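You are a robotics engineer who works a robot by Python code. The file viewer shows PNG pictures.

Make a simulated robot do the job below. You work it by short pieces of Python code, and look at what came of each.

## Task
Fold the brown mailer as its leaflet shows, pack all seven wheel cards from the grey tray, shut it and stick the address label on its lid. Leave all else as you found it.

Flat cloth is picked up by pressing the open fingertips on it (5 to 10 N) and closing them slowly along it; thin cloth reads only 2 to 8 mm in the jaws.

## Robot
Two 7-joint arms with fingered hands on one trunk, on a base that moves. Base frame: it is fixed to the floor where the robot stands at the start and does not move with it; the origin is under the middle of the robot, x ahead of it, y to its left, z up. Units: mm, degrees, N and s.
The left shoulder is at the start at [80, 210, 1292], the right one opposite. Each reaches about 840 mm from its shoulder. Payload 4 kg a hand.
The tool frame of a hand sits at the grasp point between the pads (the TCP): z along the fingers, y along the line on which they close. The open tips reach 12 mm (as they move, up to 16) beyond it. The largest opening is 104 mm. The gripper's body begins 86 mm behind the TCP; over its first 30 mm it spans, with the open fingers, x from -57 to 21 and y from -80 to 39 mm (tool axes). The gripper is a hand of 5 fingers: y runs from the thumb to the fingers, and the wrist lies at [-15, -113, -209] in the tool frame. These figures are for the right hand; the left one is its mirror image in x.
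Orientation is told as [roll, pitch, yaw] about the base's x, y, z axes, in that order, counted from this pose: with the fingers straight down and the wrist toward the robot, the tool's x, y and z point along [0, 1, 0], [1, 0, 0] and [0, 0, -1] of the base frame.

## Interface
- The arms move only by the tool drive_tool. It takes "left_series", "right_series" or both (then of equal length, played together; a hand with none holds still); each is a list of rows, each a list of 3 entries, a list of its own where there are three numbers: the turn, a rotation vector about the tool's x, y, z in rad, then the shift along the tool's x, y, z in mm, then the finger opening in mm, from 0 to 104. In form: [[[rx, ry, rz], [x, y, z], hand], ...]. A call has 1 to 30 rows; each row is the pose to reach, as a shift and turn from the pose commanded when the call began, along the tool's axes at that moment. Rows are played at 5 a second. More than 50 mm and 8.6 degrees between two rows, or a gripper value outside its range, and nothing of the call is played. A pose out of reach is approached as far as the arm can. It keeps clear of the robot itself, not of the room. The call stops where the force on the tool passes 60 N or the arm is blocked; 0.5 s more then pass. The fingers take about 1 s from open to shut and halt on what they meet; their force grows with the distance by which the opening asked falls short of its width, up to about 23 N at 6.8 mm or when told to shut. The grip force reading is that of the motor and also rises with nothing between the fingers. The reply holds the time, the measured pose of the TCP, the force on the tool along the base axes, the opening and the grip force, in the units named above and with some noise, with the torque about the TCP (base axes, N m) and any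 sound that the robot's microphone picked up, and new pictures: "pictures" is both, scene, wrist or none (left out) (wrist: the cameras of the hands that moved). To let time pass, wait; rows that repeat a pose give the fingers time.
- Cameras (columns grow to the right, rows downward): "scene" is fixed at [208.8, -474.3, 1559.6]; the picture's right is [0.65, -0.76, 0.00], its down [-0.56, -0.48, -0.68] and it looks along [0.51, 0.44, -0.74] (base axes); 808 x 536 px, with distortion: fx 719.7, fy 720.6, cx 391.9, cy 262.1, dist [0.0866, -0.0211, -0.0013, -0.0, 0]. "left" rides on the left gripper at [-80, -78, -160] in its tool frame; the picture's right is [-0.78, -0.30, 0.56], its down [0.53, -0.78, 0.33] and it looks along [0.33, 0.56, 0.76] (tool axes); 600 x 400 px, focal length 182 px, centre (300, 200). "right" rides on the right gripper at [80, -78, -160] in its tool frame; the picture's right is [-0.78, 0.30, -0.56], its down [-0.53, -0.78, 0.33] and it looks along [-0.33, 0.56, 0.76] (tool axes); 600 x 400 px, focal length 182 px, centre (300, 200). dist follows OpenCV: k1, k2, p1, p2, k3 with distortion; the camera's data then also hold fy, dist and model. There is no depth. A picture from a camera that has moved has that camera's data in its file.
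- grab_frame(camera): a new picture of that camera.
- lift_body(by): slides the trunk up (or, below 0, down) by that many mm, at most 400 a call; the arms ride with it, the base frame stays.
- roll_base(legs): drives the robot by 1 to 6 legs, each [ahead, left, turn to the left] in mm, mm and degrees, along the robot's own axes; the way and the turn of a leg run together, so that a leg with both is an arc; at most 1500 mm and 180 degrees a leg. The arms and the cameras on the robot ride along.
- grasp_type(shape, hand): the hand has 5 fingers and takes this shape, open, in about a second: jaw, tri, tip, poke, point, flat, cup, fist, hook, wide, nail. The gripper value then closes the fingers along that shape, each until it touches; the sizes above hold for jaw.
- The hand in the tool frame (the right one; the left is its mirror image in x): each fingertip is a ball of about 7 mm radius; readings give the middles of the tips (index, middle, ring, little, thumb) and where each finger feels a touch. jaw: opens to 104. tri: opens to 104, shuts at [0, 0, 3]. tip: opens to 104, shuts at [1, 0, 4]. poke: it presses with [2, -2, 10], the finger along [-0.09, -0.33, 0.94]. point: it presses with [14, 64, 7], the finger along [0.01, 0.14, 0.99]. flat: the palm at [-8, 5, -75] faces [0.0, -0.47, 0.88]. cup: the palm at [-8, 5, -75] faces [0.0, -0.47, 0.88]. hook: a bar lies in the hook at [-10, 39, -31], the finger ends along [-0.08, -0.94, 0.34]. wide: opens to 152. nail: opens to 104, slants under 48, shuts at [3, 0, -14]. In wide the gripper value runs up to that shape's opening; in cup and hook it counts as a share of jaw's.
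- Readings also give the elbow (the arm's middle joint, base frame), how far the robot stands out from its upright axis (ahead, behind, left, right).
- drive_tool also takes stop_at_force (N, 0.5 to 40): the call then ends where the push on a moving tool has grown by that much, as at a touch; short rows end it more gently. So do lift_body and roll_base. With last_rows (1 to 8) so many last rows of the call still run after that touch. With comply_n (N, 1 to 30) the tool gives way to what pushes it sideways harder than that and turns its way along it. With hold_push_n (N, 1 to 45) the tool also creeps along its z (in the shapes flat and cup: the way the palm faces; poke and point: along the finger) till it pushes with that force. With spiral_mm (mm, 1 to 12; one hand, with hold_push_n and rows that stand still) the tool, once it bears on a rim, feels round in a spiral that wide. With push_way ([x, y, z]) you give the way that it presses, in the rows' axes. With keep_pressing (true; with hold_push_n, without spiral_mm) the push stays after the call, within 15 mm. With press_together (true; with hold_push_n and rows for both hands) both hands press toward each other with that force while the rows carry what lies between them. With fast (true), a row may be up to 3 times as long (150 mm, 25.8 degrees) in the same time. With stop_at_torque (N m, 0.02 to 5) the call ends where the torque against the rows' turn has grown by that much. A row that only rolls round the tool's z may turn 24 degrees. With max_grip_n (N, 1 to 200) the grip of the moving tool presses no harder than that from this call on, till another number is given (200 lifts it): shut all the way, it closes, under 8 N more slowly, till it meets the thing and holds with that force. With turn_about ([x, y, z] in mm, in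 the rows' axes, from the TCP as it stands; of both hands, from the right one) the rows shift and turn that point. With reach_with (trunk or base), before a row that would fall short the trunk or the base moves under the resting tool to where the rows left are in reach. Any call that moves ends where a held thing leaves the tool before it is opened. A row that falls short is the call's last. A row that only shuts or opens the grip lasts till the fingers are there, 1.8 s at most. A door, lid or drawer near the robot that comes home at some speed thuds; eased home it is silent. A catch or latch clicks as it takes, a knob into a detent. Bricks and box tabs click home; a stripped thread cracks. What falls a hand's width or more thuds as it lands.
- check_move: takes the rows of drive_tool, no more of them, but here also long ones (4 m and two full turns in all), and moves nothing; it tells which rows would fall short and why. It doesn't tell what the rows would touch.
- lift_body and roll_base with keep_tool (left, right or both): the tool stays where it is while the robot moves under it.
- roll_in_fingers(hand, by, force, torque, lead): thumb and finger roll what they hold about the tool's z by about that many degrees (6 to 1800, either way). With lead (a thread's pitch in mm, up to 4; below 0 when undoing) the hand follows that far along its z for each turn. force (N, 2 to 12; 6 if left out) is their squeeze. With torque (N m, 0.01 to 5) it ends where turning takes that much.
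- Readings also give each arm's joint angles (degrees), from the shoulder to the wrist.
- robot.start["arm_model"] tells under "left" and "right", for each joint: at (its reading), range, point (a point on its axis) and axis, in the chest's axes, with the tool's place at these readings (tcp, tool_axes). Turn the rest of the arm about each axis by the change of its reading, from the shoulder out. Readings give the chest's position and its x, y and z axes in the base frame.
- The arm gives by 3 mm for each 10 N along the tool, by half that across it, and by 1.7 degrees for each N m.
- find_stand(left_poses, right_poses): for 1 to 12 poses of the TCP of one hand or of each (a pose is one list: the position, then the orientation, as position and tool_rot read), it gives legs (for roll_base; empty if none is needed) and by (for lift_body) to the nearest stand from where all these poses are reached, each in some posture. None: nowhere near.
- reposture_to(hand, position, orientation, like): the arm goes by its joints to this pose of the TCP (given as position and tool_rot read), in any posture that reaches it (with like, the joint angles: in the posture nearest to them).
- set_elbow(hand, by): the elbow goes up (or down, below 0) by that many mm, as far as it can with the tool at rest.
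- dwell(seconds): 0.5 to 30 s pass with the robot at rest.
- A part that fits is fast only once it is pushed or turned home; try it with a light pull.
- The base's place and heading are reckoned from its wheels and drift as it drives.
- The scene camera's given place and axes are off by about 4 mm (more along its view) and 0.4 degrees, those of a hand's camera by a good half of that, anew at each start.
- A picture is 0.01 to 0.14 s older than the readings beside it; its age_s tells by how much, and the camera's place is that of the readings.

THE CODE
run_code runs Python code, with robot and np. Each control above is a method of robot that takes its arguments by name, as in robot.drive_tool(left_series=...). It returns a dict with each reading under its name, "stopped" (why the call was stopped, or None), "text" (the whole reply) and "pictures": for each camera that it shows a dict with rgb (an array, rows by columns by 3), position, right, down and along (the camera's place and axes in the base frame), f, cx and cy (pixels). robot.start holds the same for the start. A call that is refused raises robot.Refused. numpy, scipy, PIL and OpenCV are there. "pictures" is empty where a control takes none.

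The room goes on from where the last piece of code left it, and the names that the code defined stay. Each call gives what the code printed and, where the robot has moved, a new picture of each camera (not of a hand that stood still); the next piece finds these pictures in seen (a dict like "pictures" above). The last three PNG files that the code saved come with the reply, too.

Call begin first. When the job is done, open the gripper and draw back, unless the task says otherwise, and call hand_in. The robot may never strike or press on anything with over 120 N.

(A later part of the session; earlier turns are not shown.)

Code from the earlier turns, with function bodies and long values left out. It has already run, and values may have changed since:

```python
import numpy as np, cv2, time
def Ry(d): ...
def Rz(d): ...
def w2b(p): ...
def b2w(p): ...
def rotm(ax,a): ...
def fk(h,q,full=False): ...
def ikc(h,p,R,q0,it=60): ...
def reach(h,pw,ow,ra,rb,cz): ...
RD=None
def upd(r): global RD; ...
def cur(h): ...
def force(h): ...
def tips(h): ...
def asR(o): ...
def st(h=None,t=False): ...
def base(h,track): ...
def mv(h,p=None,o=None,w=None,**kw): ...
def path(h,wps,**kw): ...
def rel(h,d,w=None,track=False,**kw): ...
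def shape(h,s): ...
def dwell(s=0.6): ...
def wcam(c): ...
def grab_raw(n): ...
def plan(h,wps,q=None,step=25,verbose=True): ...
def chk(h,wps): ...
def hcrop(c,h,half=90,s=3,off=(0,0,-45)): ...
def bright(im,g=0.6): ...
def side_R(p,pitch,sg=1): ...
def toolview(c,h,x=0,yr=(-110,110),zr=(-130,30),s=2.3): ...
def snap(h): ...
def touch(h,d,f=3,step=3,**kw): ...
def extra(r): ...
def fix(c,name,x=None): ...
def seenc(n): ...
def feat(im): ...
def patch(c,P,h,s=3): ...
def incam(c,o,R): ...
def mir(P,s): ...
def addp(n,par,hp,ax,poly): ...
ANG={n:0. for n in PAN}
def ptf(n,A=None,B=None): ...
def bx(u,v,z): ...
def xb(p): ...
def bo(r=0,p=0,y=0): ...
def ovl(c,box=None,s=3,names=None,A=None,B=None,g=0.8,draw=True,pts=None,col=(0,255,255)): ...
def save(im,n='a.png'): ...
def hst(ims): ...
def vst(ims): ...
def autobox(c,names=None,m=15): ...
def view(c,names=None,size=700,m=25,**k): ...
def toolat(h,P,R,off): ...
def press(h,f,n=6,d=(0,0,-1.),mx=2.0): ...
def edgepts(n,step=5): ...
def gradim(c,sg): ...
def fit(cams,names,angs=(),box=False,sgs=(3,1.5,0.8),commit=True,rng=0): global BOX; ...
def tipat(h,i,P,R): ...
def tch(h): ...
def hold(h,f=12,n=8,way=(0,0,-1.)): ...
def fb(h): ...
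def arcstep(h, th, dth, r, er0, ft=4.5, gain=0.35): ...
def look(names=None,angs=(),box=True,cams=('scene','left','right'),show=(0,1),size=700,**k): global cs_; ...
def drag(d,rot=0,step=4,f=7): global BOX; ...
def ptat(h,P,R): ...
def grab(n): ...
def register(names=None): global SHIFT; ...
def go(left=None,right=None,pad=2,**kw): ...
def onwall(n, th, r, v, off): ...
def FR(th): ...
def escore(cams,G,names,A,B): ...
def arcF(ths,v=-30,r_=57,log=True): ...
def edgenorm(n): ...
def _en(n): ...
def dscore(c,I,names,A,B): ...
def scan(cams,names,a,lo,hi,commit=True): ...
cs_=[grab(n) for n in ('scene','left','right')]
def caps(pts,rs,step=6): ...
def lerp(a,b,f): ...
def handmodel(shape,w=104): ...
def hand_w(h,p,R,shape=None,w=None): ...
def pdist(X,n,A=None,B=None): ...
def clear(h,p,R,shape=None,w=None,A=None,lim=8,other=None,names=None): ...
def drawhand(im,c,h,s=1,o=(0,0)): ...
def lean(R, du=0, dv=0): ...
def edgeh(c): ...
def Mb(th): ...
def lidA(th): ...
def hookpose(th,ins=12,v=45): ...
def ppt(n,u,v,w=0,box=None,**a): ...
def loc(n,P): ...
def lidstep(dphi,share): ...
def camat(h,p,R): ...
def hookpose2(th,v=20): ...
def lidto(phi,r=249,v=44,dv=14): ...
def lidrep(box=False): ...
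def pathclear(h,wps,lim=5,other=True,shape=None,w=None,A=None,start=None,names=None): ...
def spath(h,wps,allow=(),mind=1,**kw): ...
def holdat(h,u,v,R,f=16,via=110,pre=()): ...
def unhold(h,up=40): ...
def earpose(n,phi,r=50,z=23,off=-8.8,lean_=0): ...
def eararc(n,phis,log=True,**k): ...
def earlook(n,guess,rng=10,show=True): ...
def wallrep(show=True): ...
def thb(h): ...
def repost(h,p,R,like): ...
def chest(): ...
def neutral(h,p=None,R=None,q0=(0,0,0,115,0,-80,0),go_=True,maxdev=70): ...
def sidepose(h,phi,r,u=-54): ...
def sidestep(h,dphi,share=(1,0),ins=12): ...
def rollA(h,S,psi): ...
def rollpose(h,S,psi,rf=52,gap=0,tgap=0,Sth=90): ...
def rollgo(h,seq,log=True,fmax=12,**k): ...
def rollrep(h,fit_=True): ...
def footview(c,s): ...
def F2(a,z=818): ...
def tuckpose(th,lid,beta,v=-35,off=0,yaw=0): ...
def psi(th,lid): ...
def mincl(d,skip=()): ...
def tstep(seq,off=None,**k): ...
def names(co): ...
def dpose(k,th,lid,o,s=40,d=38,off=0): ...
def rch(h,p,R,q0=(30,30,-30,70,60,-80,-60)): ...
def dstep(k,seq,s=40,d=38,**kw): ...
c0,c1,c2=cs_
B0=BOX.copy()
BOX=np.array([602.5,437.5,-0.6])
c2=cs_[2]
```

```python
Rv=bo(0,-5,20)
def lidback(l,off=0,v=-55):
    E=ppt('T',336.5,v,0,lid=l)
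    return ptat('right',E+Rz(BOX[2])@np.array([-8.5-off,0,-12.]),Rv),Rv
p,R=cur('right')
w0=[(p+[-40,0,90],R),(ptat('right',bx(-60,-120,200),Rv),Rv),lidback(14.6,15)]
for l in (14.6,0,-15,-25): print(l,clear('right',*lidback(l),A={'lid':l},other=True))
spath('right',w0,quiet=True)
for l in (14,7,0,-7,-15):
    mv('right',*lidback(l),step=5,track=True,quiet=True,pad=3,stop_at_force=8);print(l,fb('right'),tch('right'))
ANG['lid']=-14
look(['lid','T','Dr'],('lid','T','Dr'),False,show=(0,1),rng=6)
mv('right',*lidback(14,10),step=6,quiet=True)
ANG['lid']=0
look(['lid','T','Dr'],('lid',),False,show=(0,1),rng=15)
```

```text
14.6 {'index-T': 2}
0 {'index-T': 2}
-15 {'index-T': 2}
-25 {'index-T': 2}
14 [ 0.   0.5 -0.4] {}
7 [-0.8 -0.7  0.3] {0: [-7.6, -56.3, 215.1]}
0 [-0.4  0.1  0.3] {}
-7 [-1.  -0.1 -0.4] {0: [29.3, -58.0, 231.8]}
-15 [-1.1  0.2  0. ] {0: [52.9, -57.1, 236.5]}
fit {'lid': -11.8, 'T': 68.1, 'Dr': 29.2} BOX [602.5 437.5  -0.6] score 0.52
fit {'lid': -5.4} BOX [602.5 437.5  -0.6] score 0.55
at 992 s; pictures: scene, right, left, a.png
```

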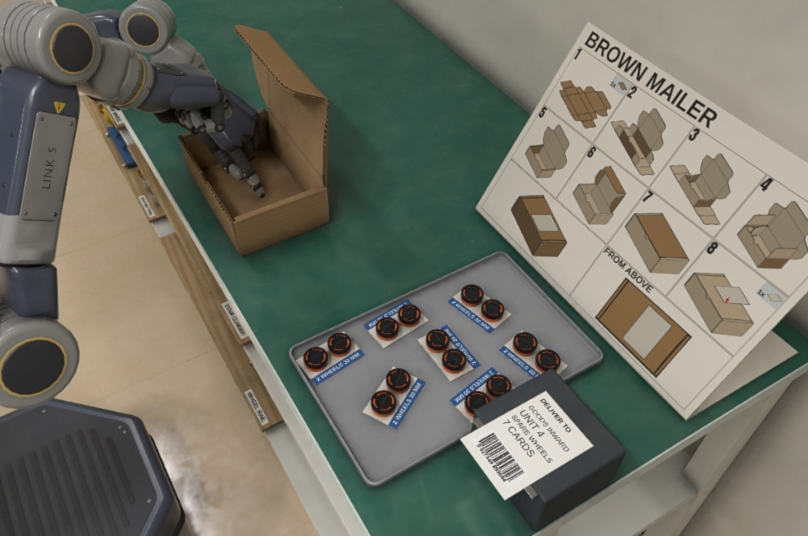

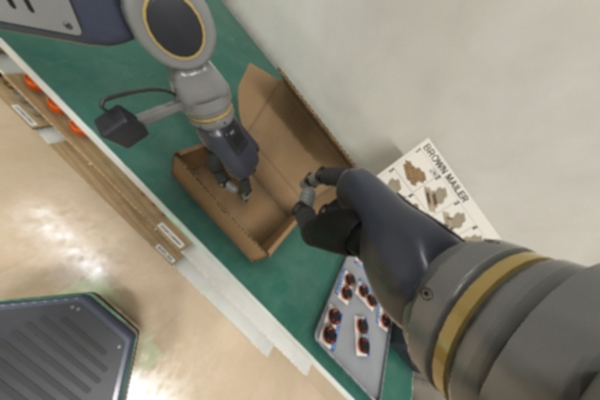

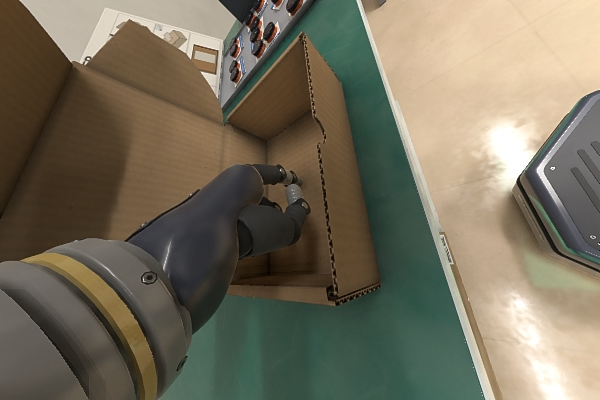

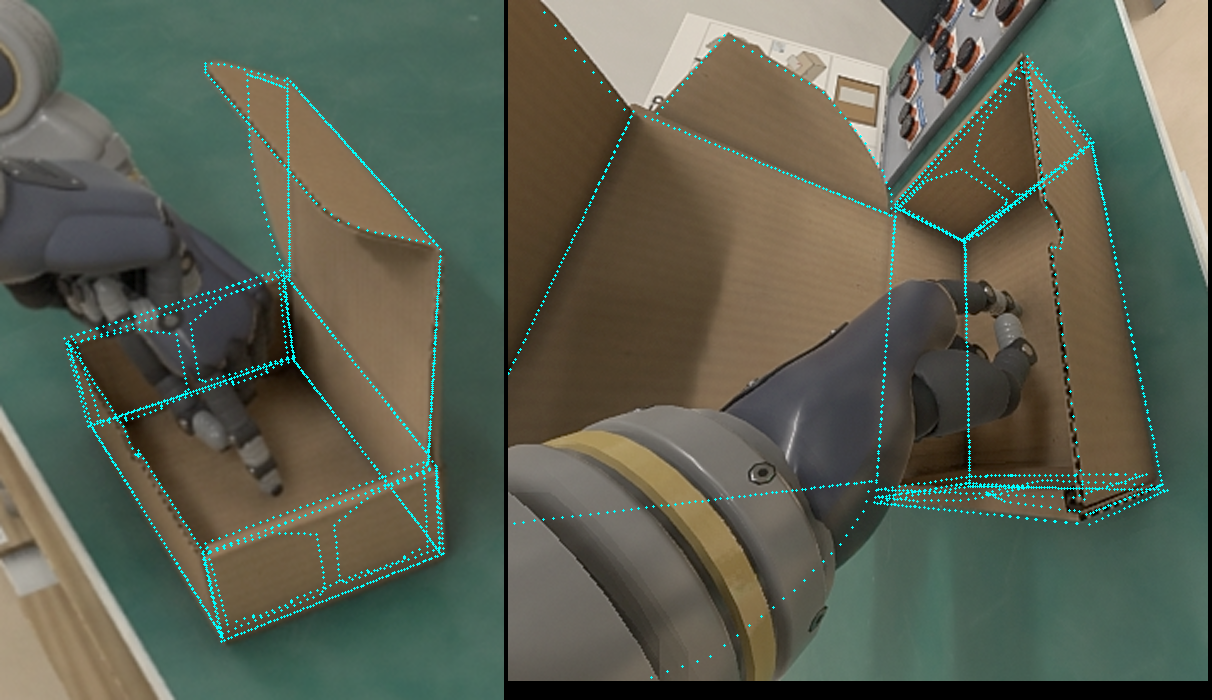

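```python
look(['lid','T','Dr','F'],('lid','T','Dr'),True,show=(0,1),sgs=(1.5,.8))
O=(40,42,4)
p0,Rm=dpose('r',ANG['Dr'],ANG['lid'],O,38,37,12)
p,R=cur('right')
spath('right',[(ptat('right',bx(-40,-150,190),Rv),Rv),(ptat('right',bx(20,-200,140),Rm),Rm),(ptat('right',bx(80,-185,120),Rm),Rm),(p0,Rm)],quiet=True)
dstep('r',[(32,-5,O,0),(45,-3,(40,42,0),0)],38,37)
dstep('r',[(60,0,(38,42,0),0)],44,42)
ANG['Dr']=55;ANG['lid']=2
look(['lid','T','Dr'],('lid','Dr'),False,show=(0,1),rng=9)
```

```text
fit {'lid': -5.7, 'T': 68.6, 'Dr': 30.9} BOX [602.5 435.4  -0.7] score 0.62
32 F [ 0.6 -0.6 -0.4] T {0: [57.1, -128.8, 109.1]} hold [ 0.3 -0.3 16.3]
45 F [ 1.5 -0.6 -0.6] T {0: [49.3, -124.4, 110.1]} hold [ 0.2 -0.2 15.2]
60 F [ 2.5 -3.   0. ] T {0: [41.2, -117.3, 115.1]} hold [ 0.9  0.4 15.7]
fit {'lid': 7.5, 'Dr': 53.0} BOX [602.5 435.4  -0.7] score 0.62
at 1000 s; pictures: scene, right, a.png
```

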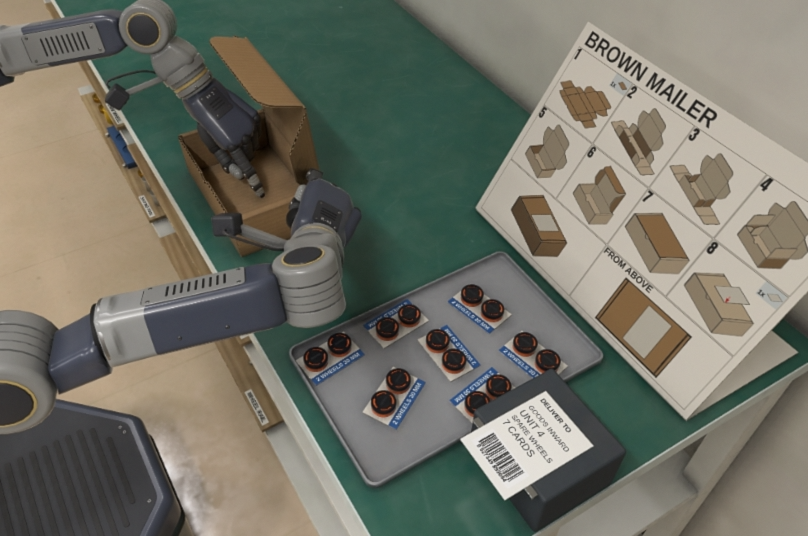

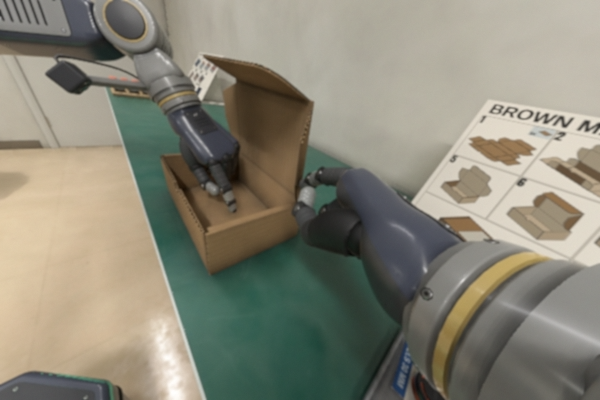

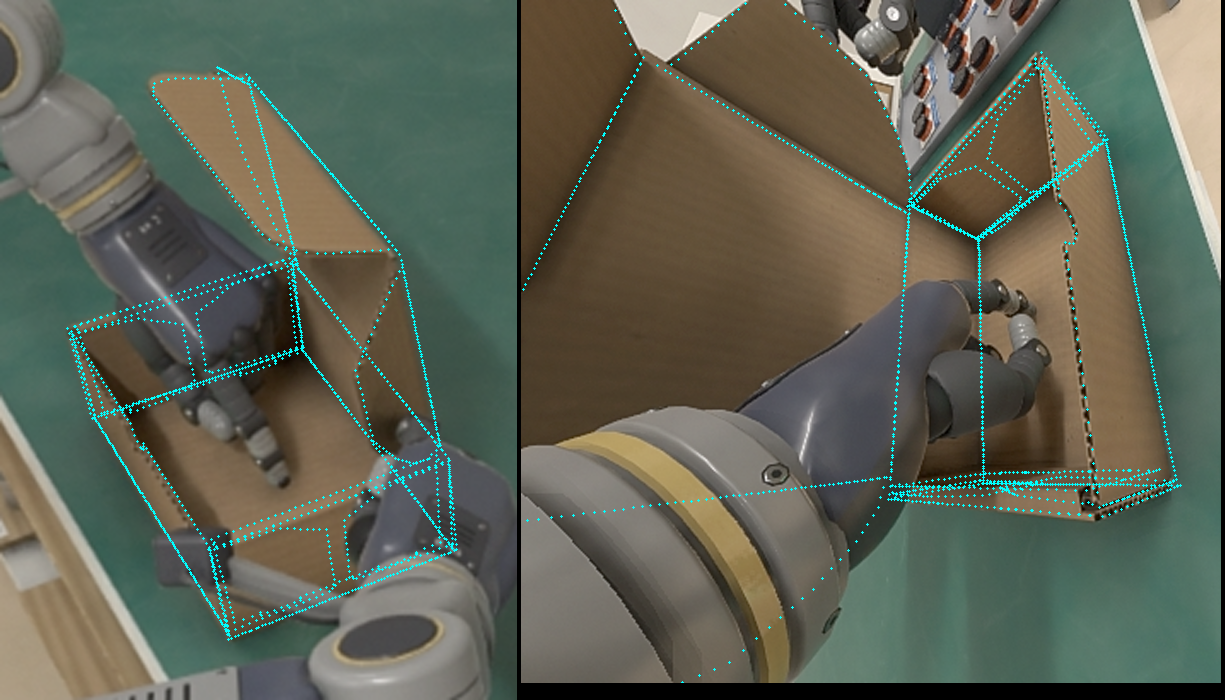

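```python
dstep('r',[(70,8,(36,44,0),0),(85,9,(36,46,0),0),(100,8,(36,46,0),0)],48,45)
ANG['Dr']=97;ANG['lid']=8
look(['lid','T','Dr'],('lid','Dr'),False,show=(0,1),rng=9)
for th,l in ((112,5),(124,1)):
    print(clear('right',*dpose('r',th,l,(38,46,-5),48,45),A={'Dr':th,'lid':l},other=True))
```

```text
70 F [ 3.4 -2.4  0. ] T {0: [30.2, -110.6, 115.5]} hold [ 0.7 -0.5 15.8]
85 F [ 0.8 -3.7  0.4] T {0: [21.6, -100.4, 112.5]} hold [-0.8 -0.3 16.5]
100 F [ 0.3 -2.3 -0.4] T {0: [20.9, -85.8, 114.6]} hold [ 0.2 -0.2 15.2]
fit {'lid': 10.0, 'Dr': 102.7} BOX [602.5 435.4  -0.7] score 0.57
{'index-Dr': 0}
{'index-Dr': 0}
at 1004 s; pictures: scene, right, a.png
```

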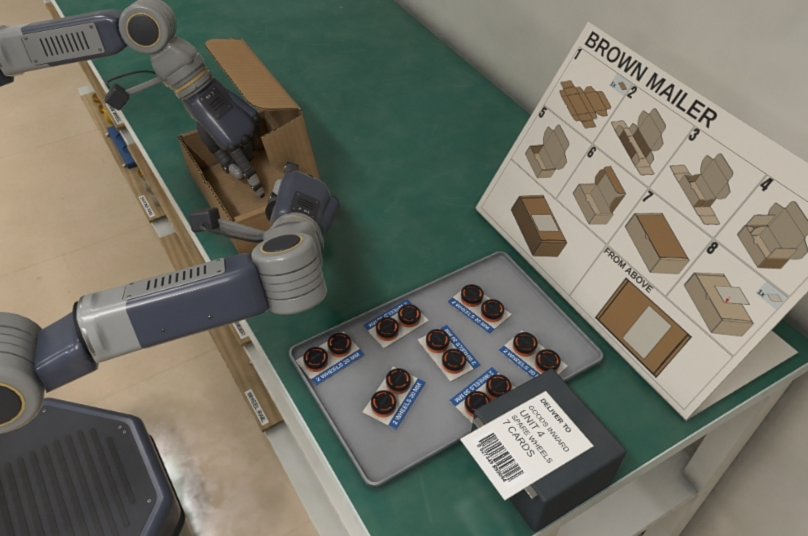

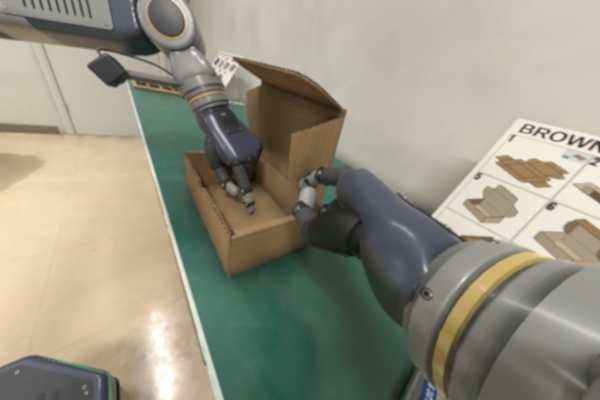

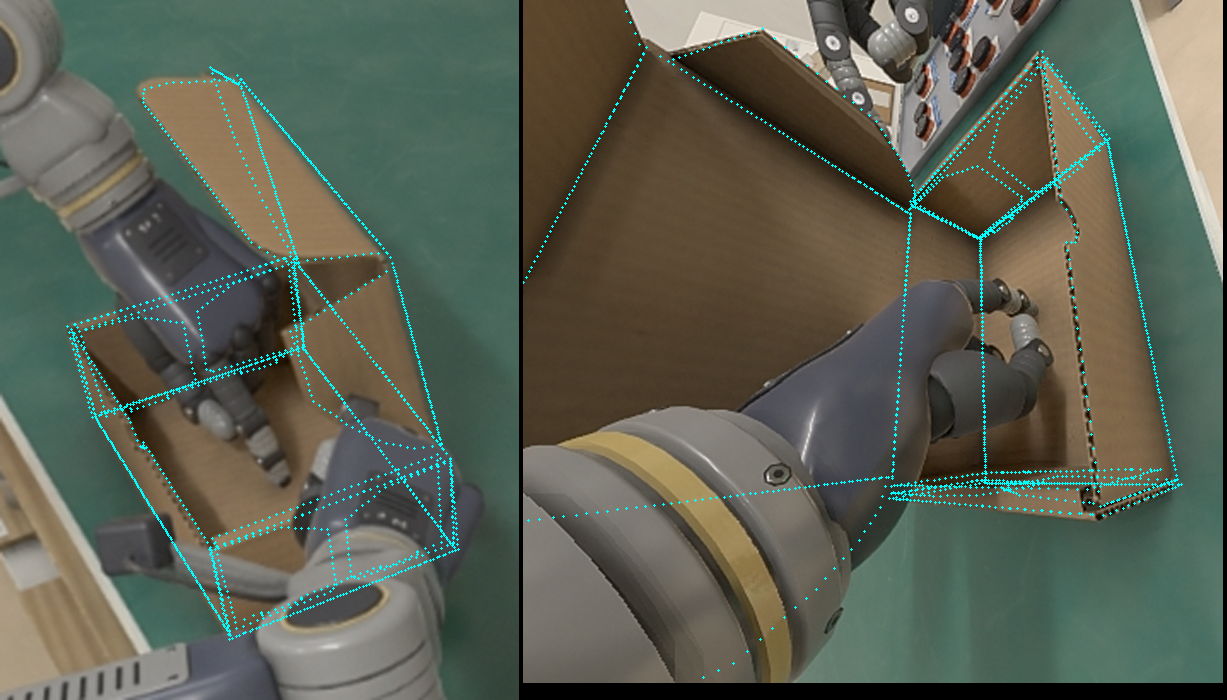

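```python
dstep('r',[(114,8,(38,46,-3),0),(128,5,(38,46,-6),0)],50,45)
ANG['Dr']=128;ANG['lid']=5
look(['lid','T','Dr'],('lid','Dr'),False,show=(0,1),rng=9)
dstep('r',[(110,5,(38,46,-3),0),(92,5,(38,46,0),0),(75,5,(38,46,0),4)],50,45)
rel('right',[0,-25,5],quiet=True)
ANG['Dr']=90;ANG['lid']=5
look(['lid','T','Dr'],('lid','Dr'),False,show=(0,1),rng=9)
```

```text
114 F [ 0.9 -1.  -0.6] T {0: [22.4, -77.9, 116.0]} hold [-0.  -0.5 16.1]
128 F [ 0.1 -2.2  0.2] T {0: [35.8, -70.9, 117.4]} hold [-0.5 -0.1 15.9]
fit {'lid': 1.9, 'Dr': 129.7} BOX [602.5 435.4  -0.7] score 0.61
110 F [-0.5 -0.4 -0.1] T {0: [24.6, -78.8, 118.7]} hold [ 1.1 -1.  15.9]
92 F [ 0.8 -0.7 -0.3] T {} hold [ 0.3 -0.4 15.8]
75 F [-0.1 -0.1  0.2] T {} hold [ 0.1 -1.5 15.6]
fit {'lid': 0.2, 'Dr': 87.3} BOX [602.5 435.4  -0.7] score 0.6
at 1012 s; pictures: scene, right, left, a.png
```

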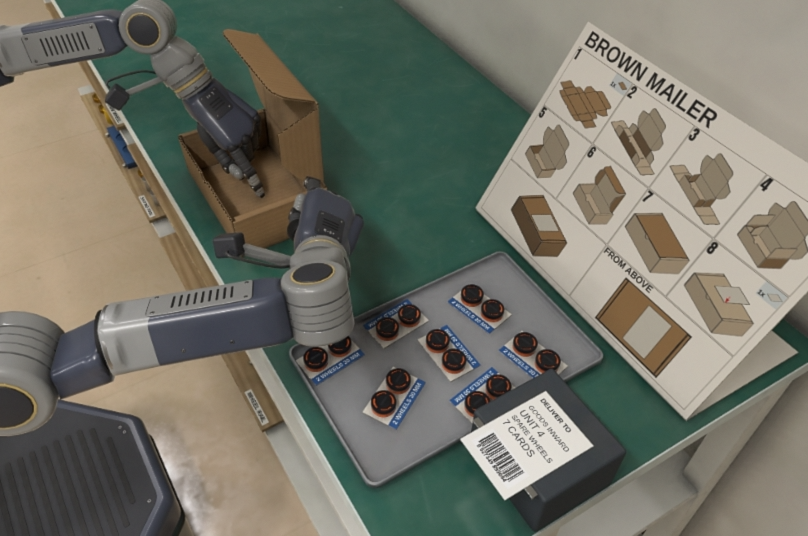

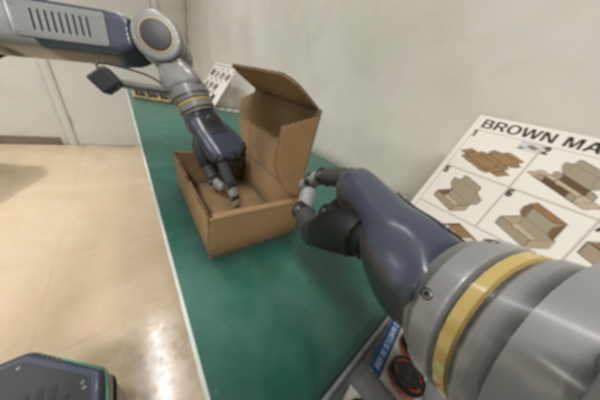

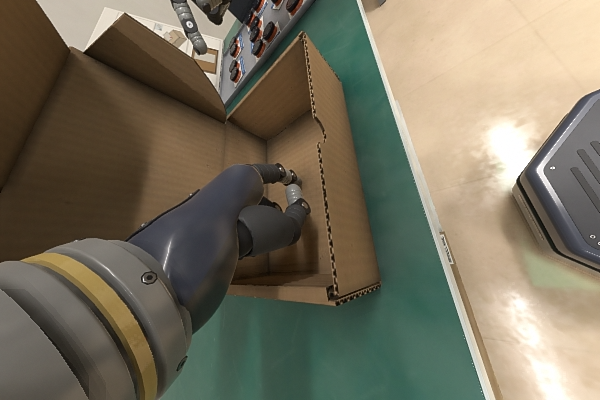

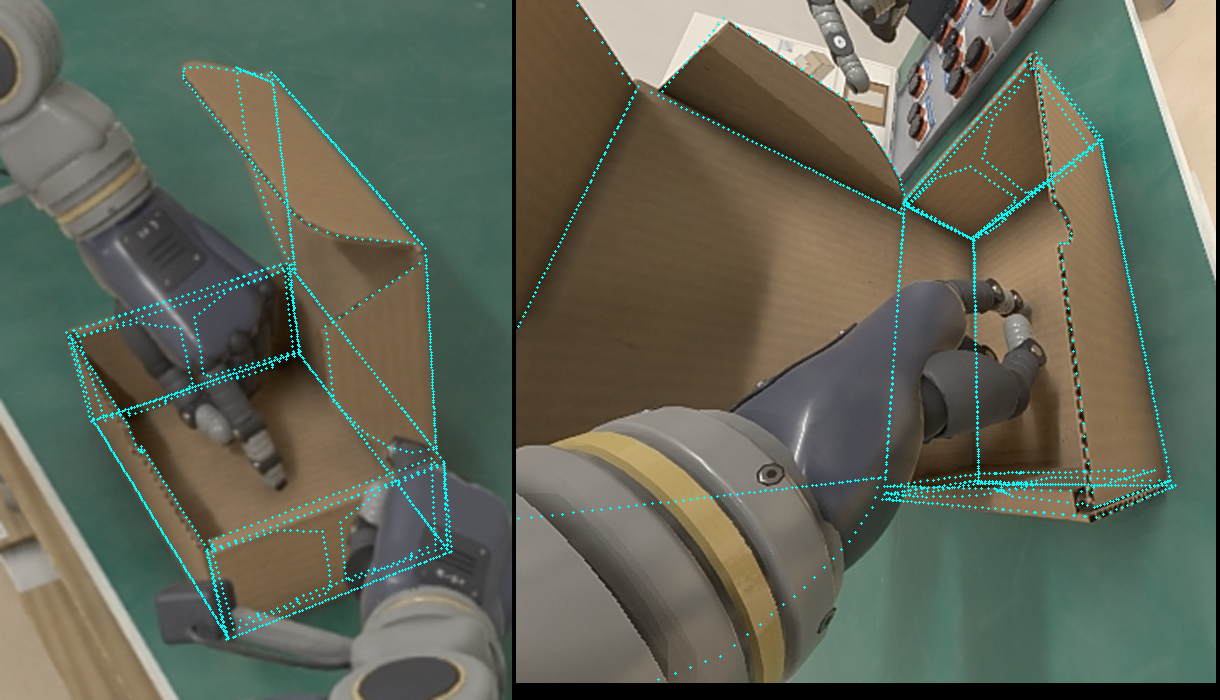

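```python
mv('right',*dpose('r',85,1,(38,46,0),50,45,4),quiet=True,step=8)
dstep('r',[(100,1,(38,46,0),0),(118,1,(38,46,-3),0),(133,0,(38,46,-8),0)],50,45)
ANG['Dr']=133;ANG['lid']=0
look(['lid','T','Dr'],('lid','Dr'),False,show=(0,1),rng=6)
dstep('r',[(110,0,(38,46,-3),0),(80,0,(38,46,0),4)],50,45)
rel('right',[-10,-30,10],quiet=True)
ANG['Dr']=90
look(['lid','T','Dr','F'],('lid','Dr','T'),True,show=(0,1),rng=6)
res=[]
for (u,v) in [(0,0),(-10,0),(0,10),(10,0),(-10,10),(10,10),(0,-10)]:
    for o in [(r,p,y) for r in (0,-10,10) for p in (0,7,14) for y in (25,40,55)]:
        R=bo(*o);P=ptat('right',bx(u,v,10.3),R)
        m=mincl(clear('right',P,R,'point',lim=20,names=['F','Ir','Rr']),('index-base','index-table'))
        if m<6: continue
        m2=mincl(clear('right',P,R,'point',A={'lid':18},lim=20,names=['T','lid','Dr']),('index-base','index-table'))
        res.append((min(m,m2),m,m2,u,v,o))
res.sort(key=lambda x:-x[0]);print(res[:12])
```

```text
100 F [-0.7 -0.8  0.4] T {0: [28.5, -89.3, 121.1]} hold [ 0.1 -1.  14.9]
118 F [-0.5 -1.5 -1.4] T {0: [36.3, -79.1, 117.3]} hold [ 0.4 -0.7 14.8]
133 F [-0.8 -1.8 -0.4] T {0: [42.0, -67.9, 118.3]} hold [ 0.9 -0.6 16.3]
fit {'lid': -2.9, 'Dr': 133.5} BOX [602.5 435.4  -0.7] score 0.61
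110 F [-0.6 -0.7  0.2] T {0: [29.6, -82.1, 121.1]} hold [ 1.  -1.6 14.5]
80 F [ 0.8 -1.1  0.4] T {} hold [-0.2 -1.  15.7]
fit {'lid': -5.5, 'Dr': 95.6, 'T': 69.1} BOX [602.4 436.5  -0.8] score 0.65
[(-3, 9, -3, 10, 10, (0, 7, 40)), (-3, 9, -3, 10, 10, (-10, 0, 55)), (-7, 8, -7, 10, 0, (0, 14, 25)), (-7, 8, -7, 10, 10, (0, 14, 25)), (-8, 15, -8, 10, 10, (-10, 7, 55)), (-10, 9, -10, 10, 0, (0, 7, 40)), (-10, 9, -10, 10, 0, (-10, 0, 55)), (-10, 15, -10, 10, 0, (-10, 7, 55)), (-10, 10, -10, 10, 0, (-10, 14, 40)), (-10, 10, -10, 10, 10, (-10, 14, 40)), (-11, 11, -11, 10, 0, (10, 14, 25)), (-13, 8, -13, 0, 10, (0, 0, 55))]
at 1023 s; pictures: scene, right, a.png
```

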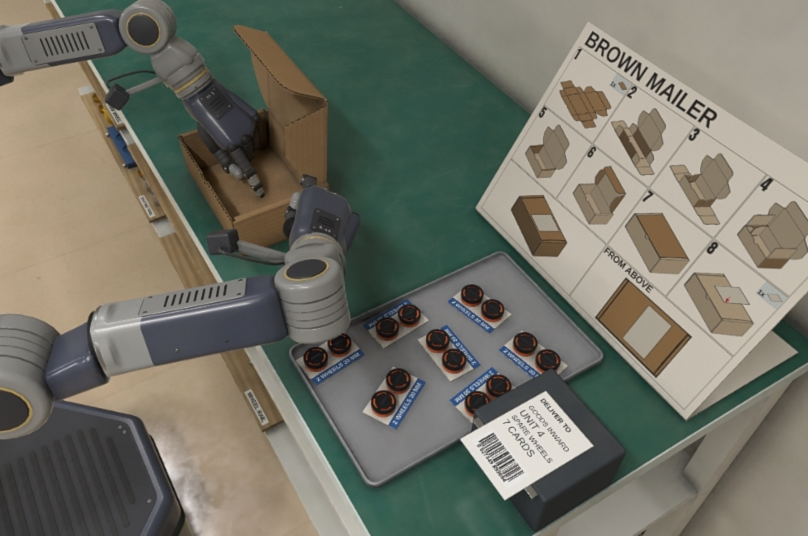

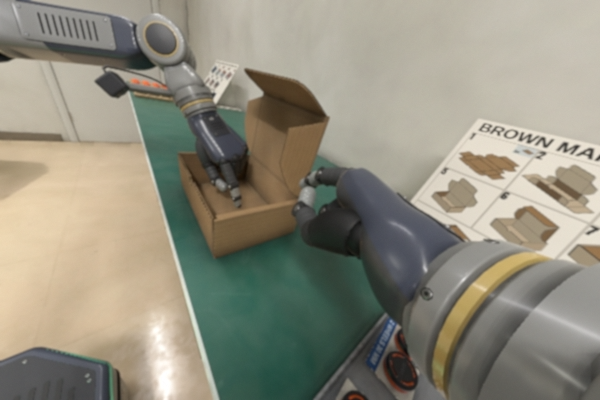

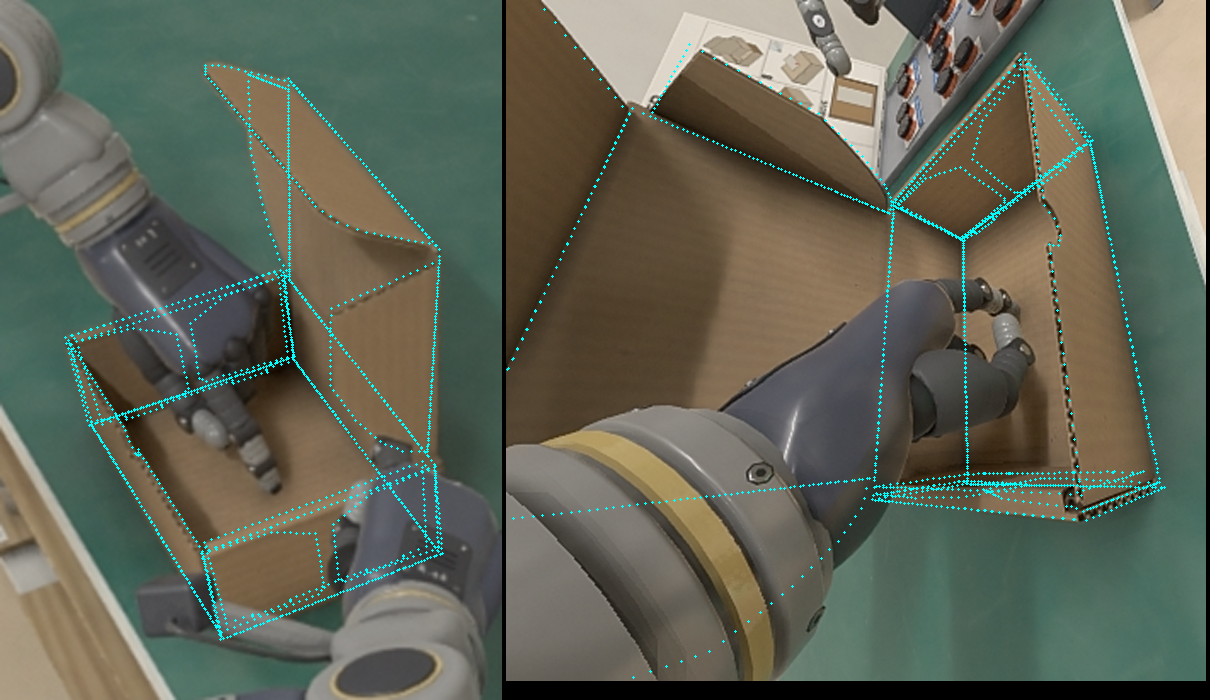

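```python
res=[]
for (u,v) in [(0,20),(10,20),(0,35),(10,35),(20,35),(0,50),(15,50)]:
    for o in [(r,p,y) for r in (0,-10) for p in (0,7,14) for y in (30,45,60)]:
        R=bo(*o);P=ptat('right',bx(u,v,10.3),R)
        m=mincl(clear('right',P,R,'point',lim=20,names=['F','Ir','Rr','Il','B']),('index-base','index-table'))
        if m<6: continue
        m2=mincl(clear('right',P,R,'point',A={'lid':14,'Dl':60},lim=20,names=['T','lid','Dr','Dl']),('index-base','index-table'))
        m3=mincl(clear('right',P,R,'point',A={'lid':6,'Dl':130},lim=20,names=['Dl']),('index-base','index-table'))
        res.append((min(m,m2,m3),m,m2,m3,u,v,o))
res.sort(key=lambda x:-x[0]);print(res[:12])
```

```text
[(12, 12, 13, 99, 15, 50, (0, 0, 45)), (11, 13, 11, 99, 20, 35, (0, 7, 30)), (10, 12, 10, 99, 15, 50, (-10, 7, 45)), (9, 9, 99, 99, 20, 35, (-10, 0, 45)), (7, 7, 14, 99, 10, 35, (0, 0, 45)), (7, 7, 99, 99, 20, 35, (-10, 7, 30)), (7, 7, 16, 99, 15, 50, (0, 7, 30)), (6, 6, 15, 99, 10, 20, (-10, 7, 45)), (6, 6, 10, 99, 10, 20, (-10, 14, 30)), (6, 15, 6, 99, 10, 35, (-10, 0, 60)), (6, 6, 15, 99, 10, 35, (-10, 7, 45)), (6, 16, 6, 99, 20, 35, (-10, 7, 45))]
at 1023 s; pictures: none, as the robot has not moved
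```

```python
unhold('left',20)
RL=cur('left')[1]
OL=(40,42,8)
pl,Rl_=dpose('l',0,-5,OL,36,36,12)
spath('left',[(ptat('left',bx(-15,10,100),RL),RL),(ptat('left',bx(-50,130,130),RL),RL),(ptat('left',bx(10,205,140),Rl_),Rl_)],quiet=True)
RA=bo(0,2,42)
p,R=cur('right')
spath('right',[(ptat('right',bx(-30,-120,140),RA),RA),(ptat('right',bx(-10,20,115),RA),RA)],quiet=True)
holdat('right',12,42,RA,16,via=100)
look(['lid','T','Dr','F','Dl','Bl'],('lid','Dl'),True,show=(0,1,2),size=600,rng=3)
print(rch('left',pl,Rl_,RD['left_joint angles']))
```

```text
>> stopped in row 7 (right hand): the force on the tool changed by as much as was asked; the commanded pose now l
R p [578.1 427.7 805.2] o [ 0.3 -0.7 41. ] F [-1.5  0.3 15.3] w 0.1 g 0.1 point q [ 17  24 -46  82  25 -62 -13] {'touch': [[14.8, 68.7, 2.3], None, None, None, None]}
{0: [17.2, 47.7, 3.8]}
fit {'lid': -5.4, 'Dl': 2.4} BOX [603.7 442.2  -2. ] score 0.56
(array([ 25,  42, -16,  43,  77, -78, -52]), 0.2)
at 1040 s; pictures: scene, right, left, a.png
```

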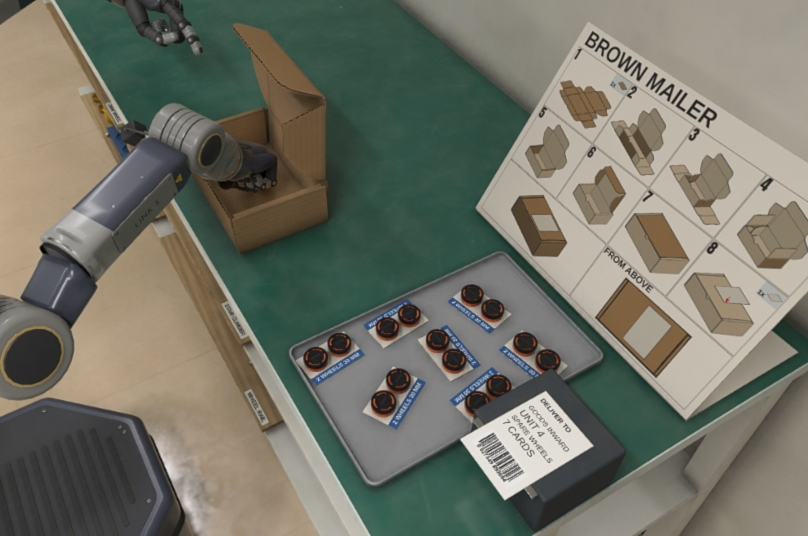

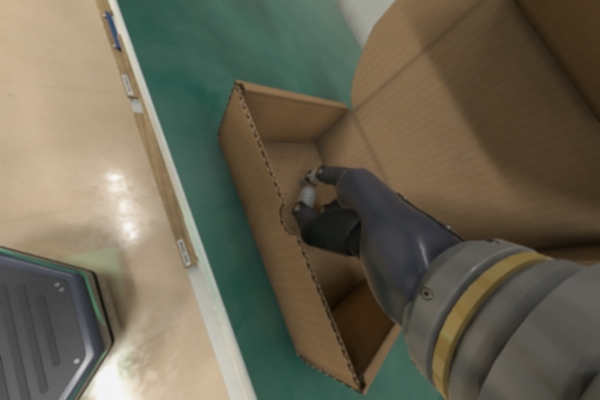

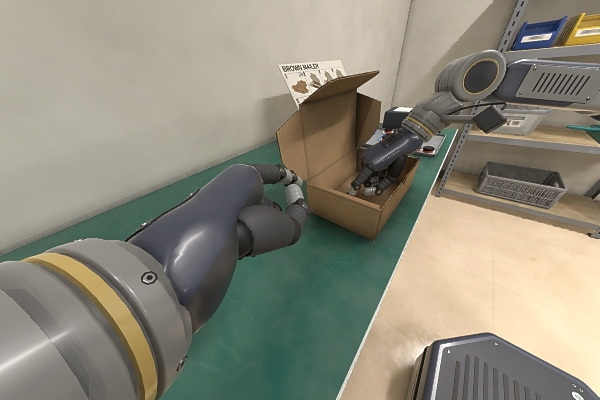

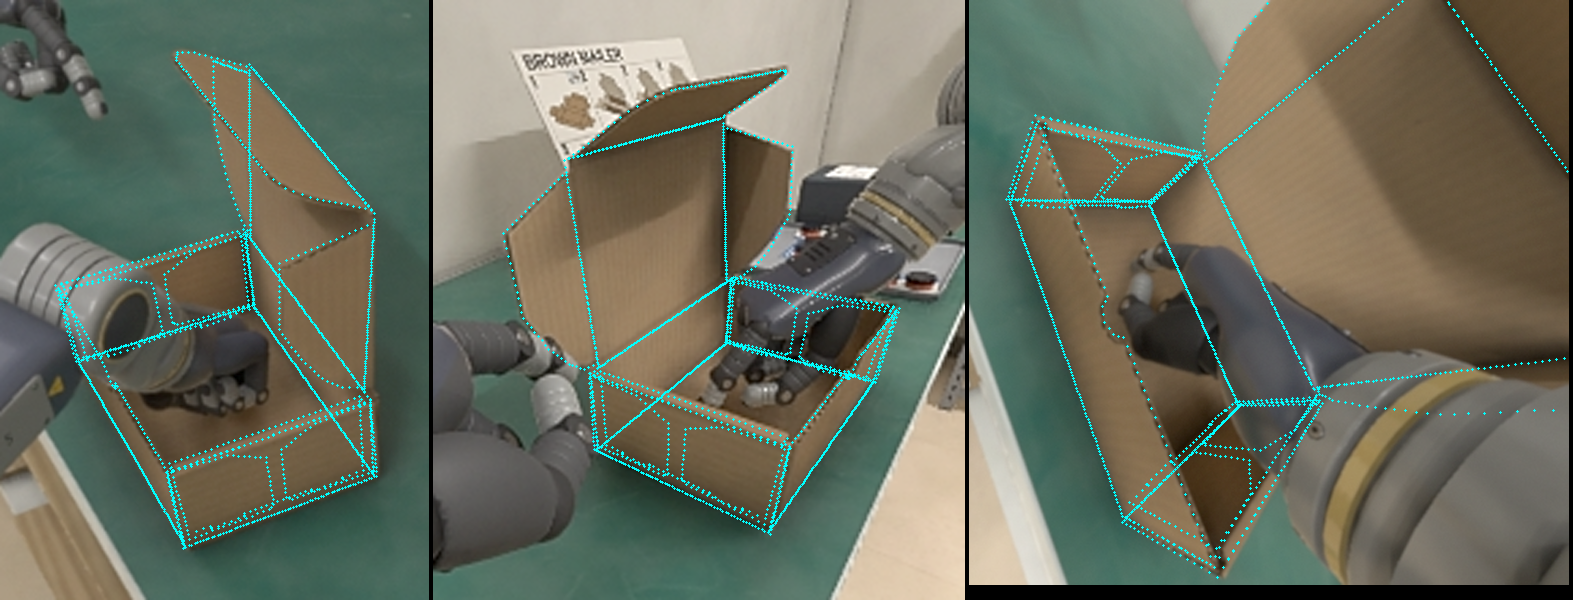

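```python
print(np.array(RD['left_fingertips'])[0])
pl,Rl_=dpose('l',2,-5,OL,33,35,10)
spath('left',[(ptat('left',bx(98,195,122),Rl_),Rl_),(pl,Rl_)],quiet=True)
dstep('l',[(2,-5,OL,0),(12,4,(40,42,5),0),(25,11,(40,42,2),0),(40,13,(40,42,0),0),(55,13,(38,42,0),0)],33,35)
ANG['Dl']=48;ANG['lid']=14
look(['lid','T','Dr','Dl'],('lid','Dl'),False,show=(0,1,2),size=600,rng=9)
print(clear('right',*cur('right'),lim=10))
```

```text
[-13.8  62.5   0.2]
2 F [ 0.4 -0.2 -0.5] T {} hold [ 1.3  2.5 15.5]
12 F [ 1.4 -0.3 -0.3] T {0: [66.6, 134.5, 102.0]} hold [ 2.6  4.3 14.5]
25 F [1.  0.5 1.2] T {0: [56.0, 132.0, 101.3]} hold [ 1.3  3.5 15.5]
40 F [3.2 1.1 0.4] T {0: [45.5, 130.9, 98.2]} hold [-0.3  2.7 15.8]
55 F [3.3 2.5 0.8] T {0: [39.0, 124.6, 98.7]} hold [ 0.3  2.  15.9]
fit {'lid': 13.8, 'Dl': 43.0} BOX [603.7 442.2  -2. ] score 0.44
{'index-base': -3, 'index-table': 0, 'thumb-F': 7}
at 1048 s; pictures: scene, right, left, a.png
```

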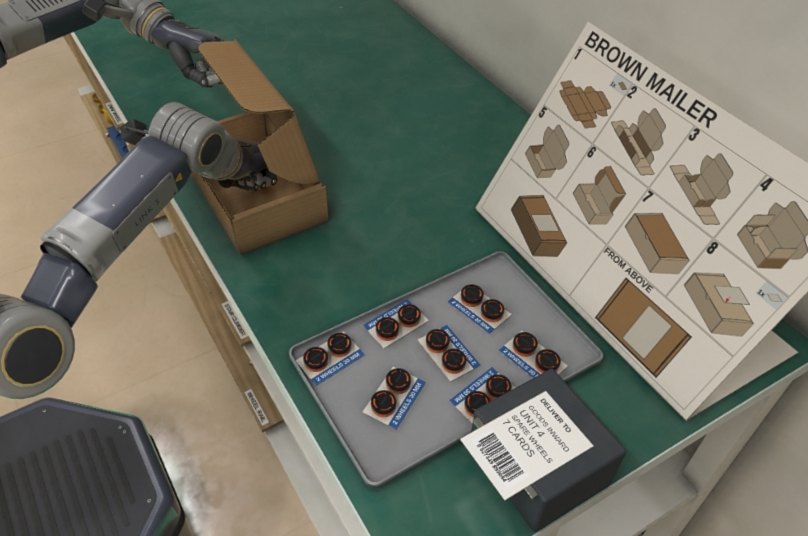

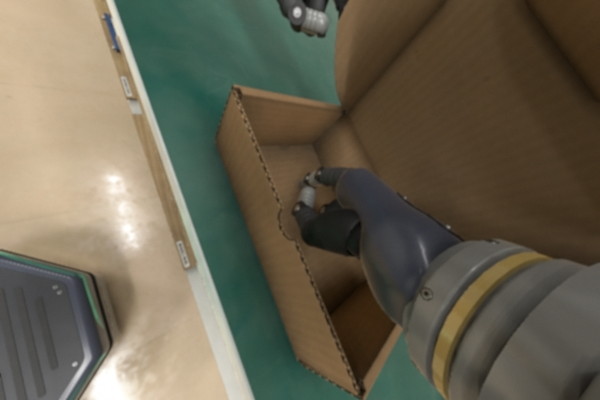

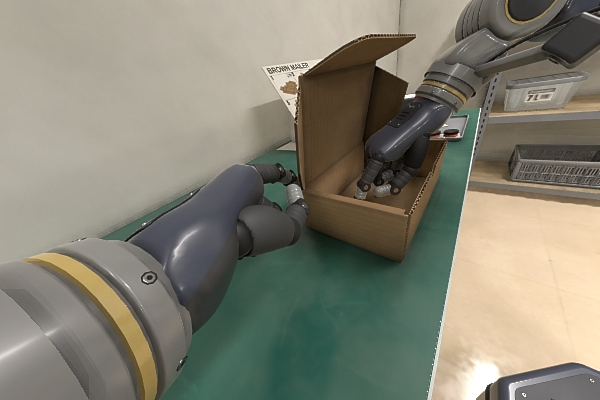

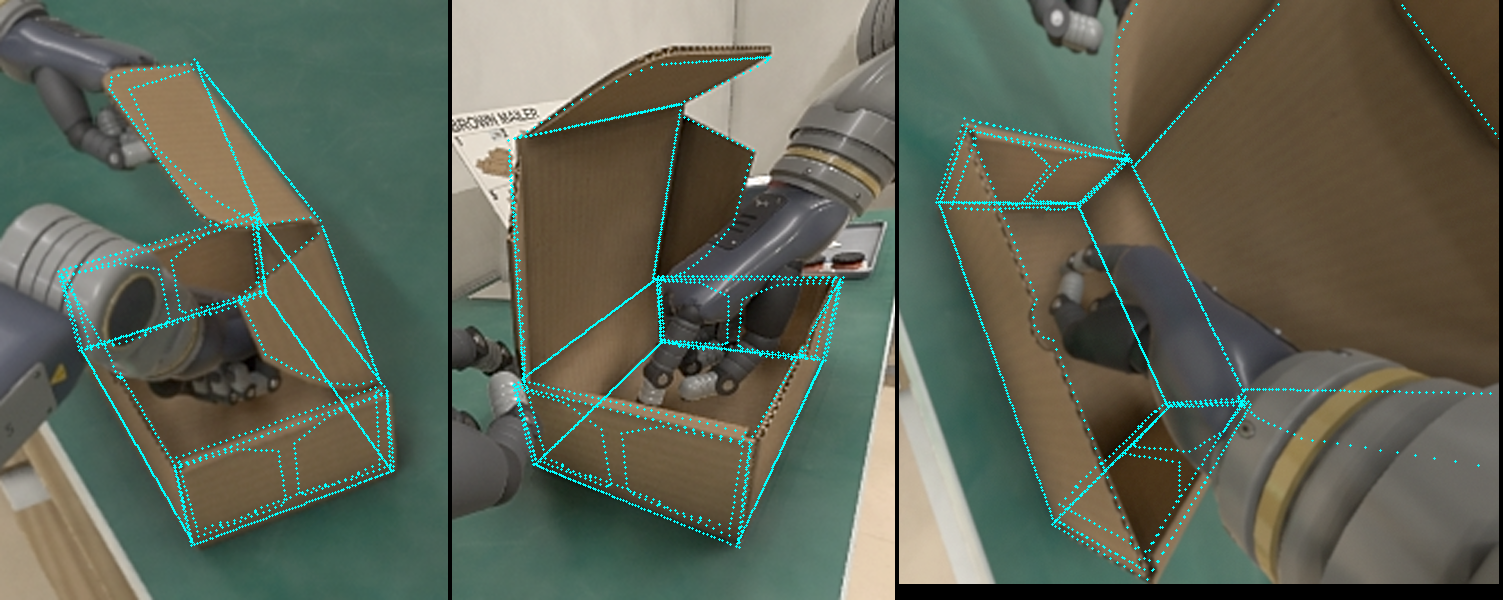

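```python
look(['lid','T','Dr','Dl','F','Bl'],('lid','Dl','T','Dr'),True,show=(0,1,2),size=600)
l=ANG['lid']
dstep('l',[(62,l,(38,44,0),0)],38,38)
dstep('l',[(75,l,(36,44,0),0),(88,l,(36,46,0),0),(102,l-1,(36,46,0),0)],47,44)
ANG['Dl']=100
look(['lid','T','Dr','Dl','F','Bl'],('lid','Dl'),True,show=(0,1,2),size=600,rng=6)
```

```text
fit {'lid': 14.6, 'Dl': 41.7, 'T': 65.4, 'Dr': 88.9} BOX [602.5 443.9  -1.4] score 0.55
62 F [ 3.3  1.1 -0.9] T {0: [35.0, 117.7, 98.8]} hold [ 1.1  2.1 15.5]
75 F [ 1.6  1.8 -0.6] T {0: [21.9, 108.6, 105.1]} hold [-0.8  1.6 17.6]
88 F [ 1.4  1.8 -0.7] T {0: [19.2, 101.7, 107.0]} hold [ 0.1  1.3 16.9]
102 F [ 1.4  1.5 -0.3] T {0: [18.8, 88.8, 108.7]} hold [-1.   0.3 16.6]
fit {'lid': 10.2, 'Dl': 98.2} BOX [601.8 442.3  -0.5] score 0.55
at 1053 s; pictures: scene, right, left, a.png
```

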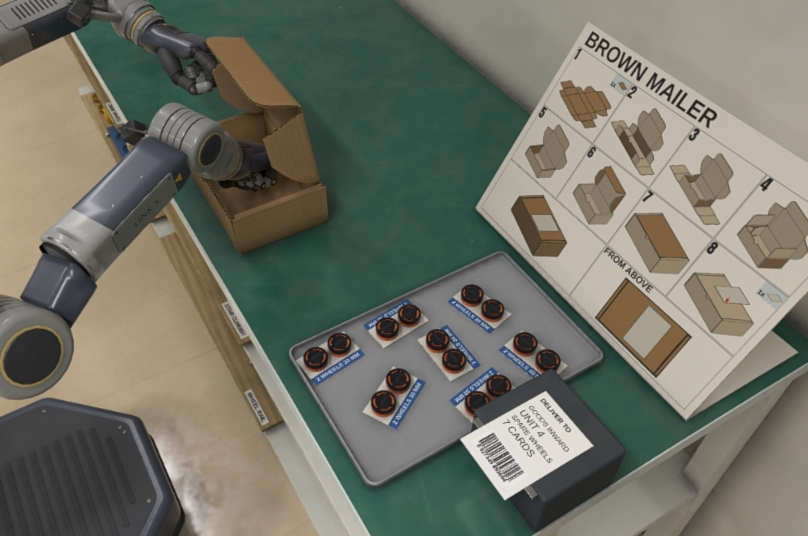

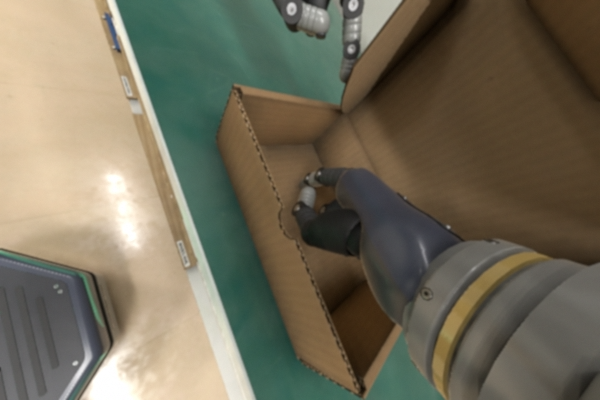

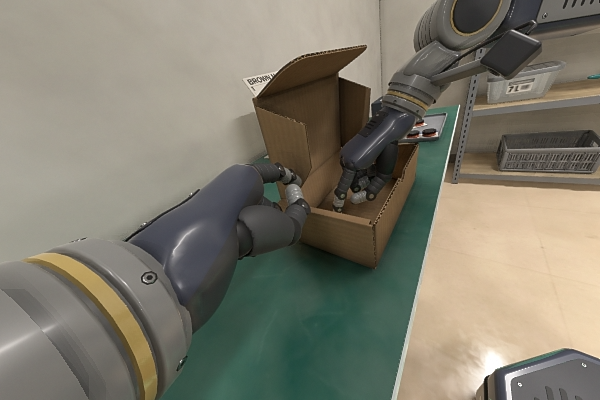

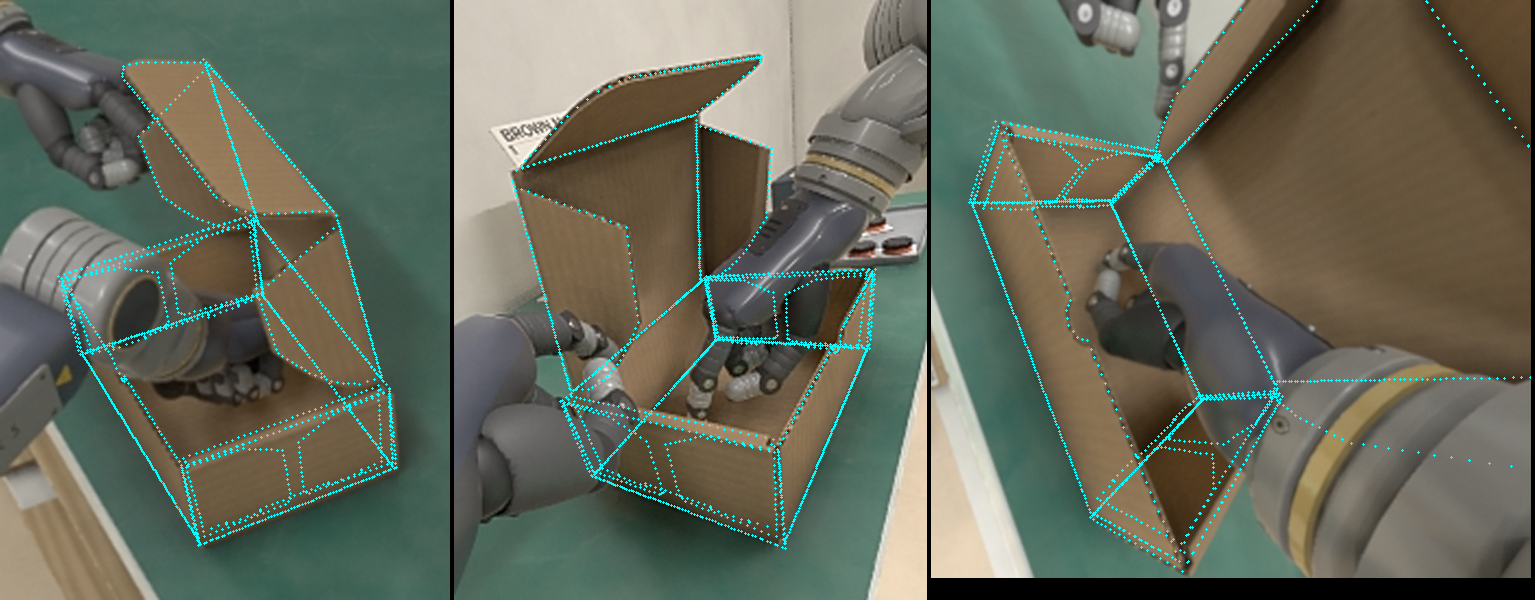

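```python
for th,l in ((116,8),(128,5),(138,1)):
    print(clear('left',*dpose('l',th,l,(38,46,-10),50,45),A={'Dl':th,'lid':l},other=True))
dstep('l',[(116,8,(38,46,-3),0),(128,5,(38,46,-6),0),(138,1,(38,46,-12),0)],50,45)
ANG['Dl']=136;ANG['lid']=0
look(['lid','T','Dr','Dl','F','Bl'],('lid','Dl'),True,show=(0,1,2),size=600,rng=6)
print(clear('left',*cur('left'),other=True))
```

```text
{'index-Dl': 0}
{'index-Dl': 0}
{'index-Dl': 0}
116 F [-0.2  2.1 -0.7] T {0: [20.7, 77.7, 114.6]} hold [-1.4  0.9 16.6]
128 F [-1.1  3.2 -0.7] T {0: [35.3, 71.6, 114.2]} hold [-0.2  0.5 17.1]
138 F [-0.7  1.2  0.6] T {0: [43.6, 63.7, 122.4]} hold [-0.2  0.7 16.2]
fit {'lid': -5.6, 'Dl': 131.1} BOX [603.8 442.9  -0.8] score 0.49
{'index-Dl': 0}
at 1057 s; pictures: scene, right, left, a.png
```

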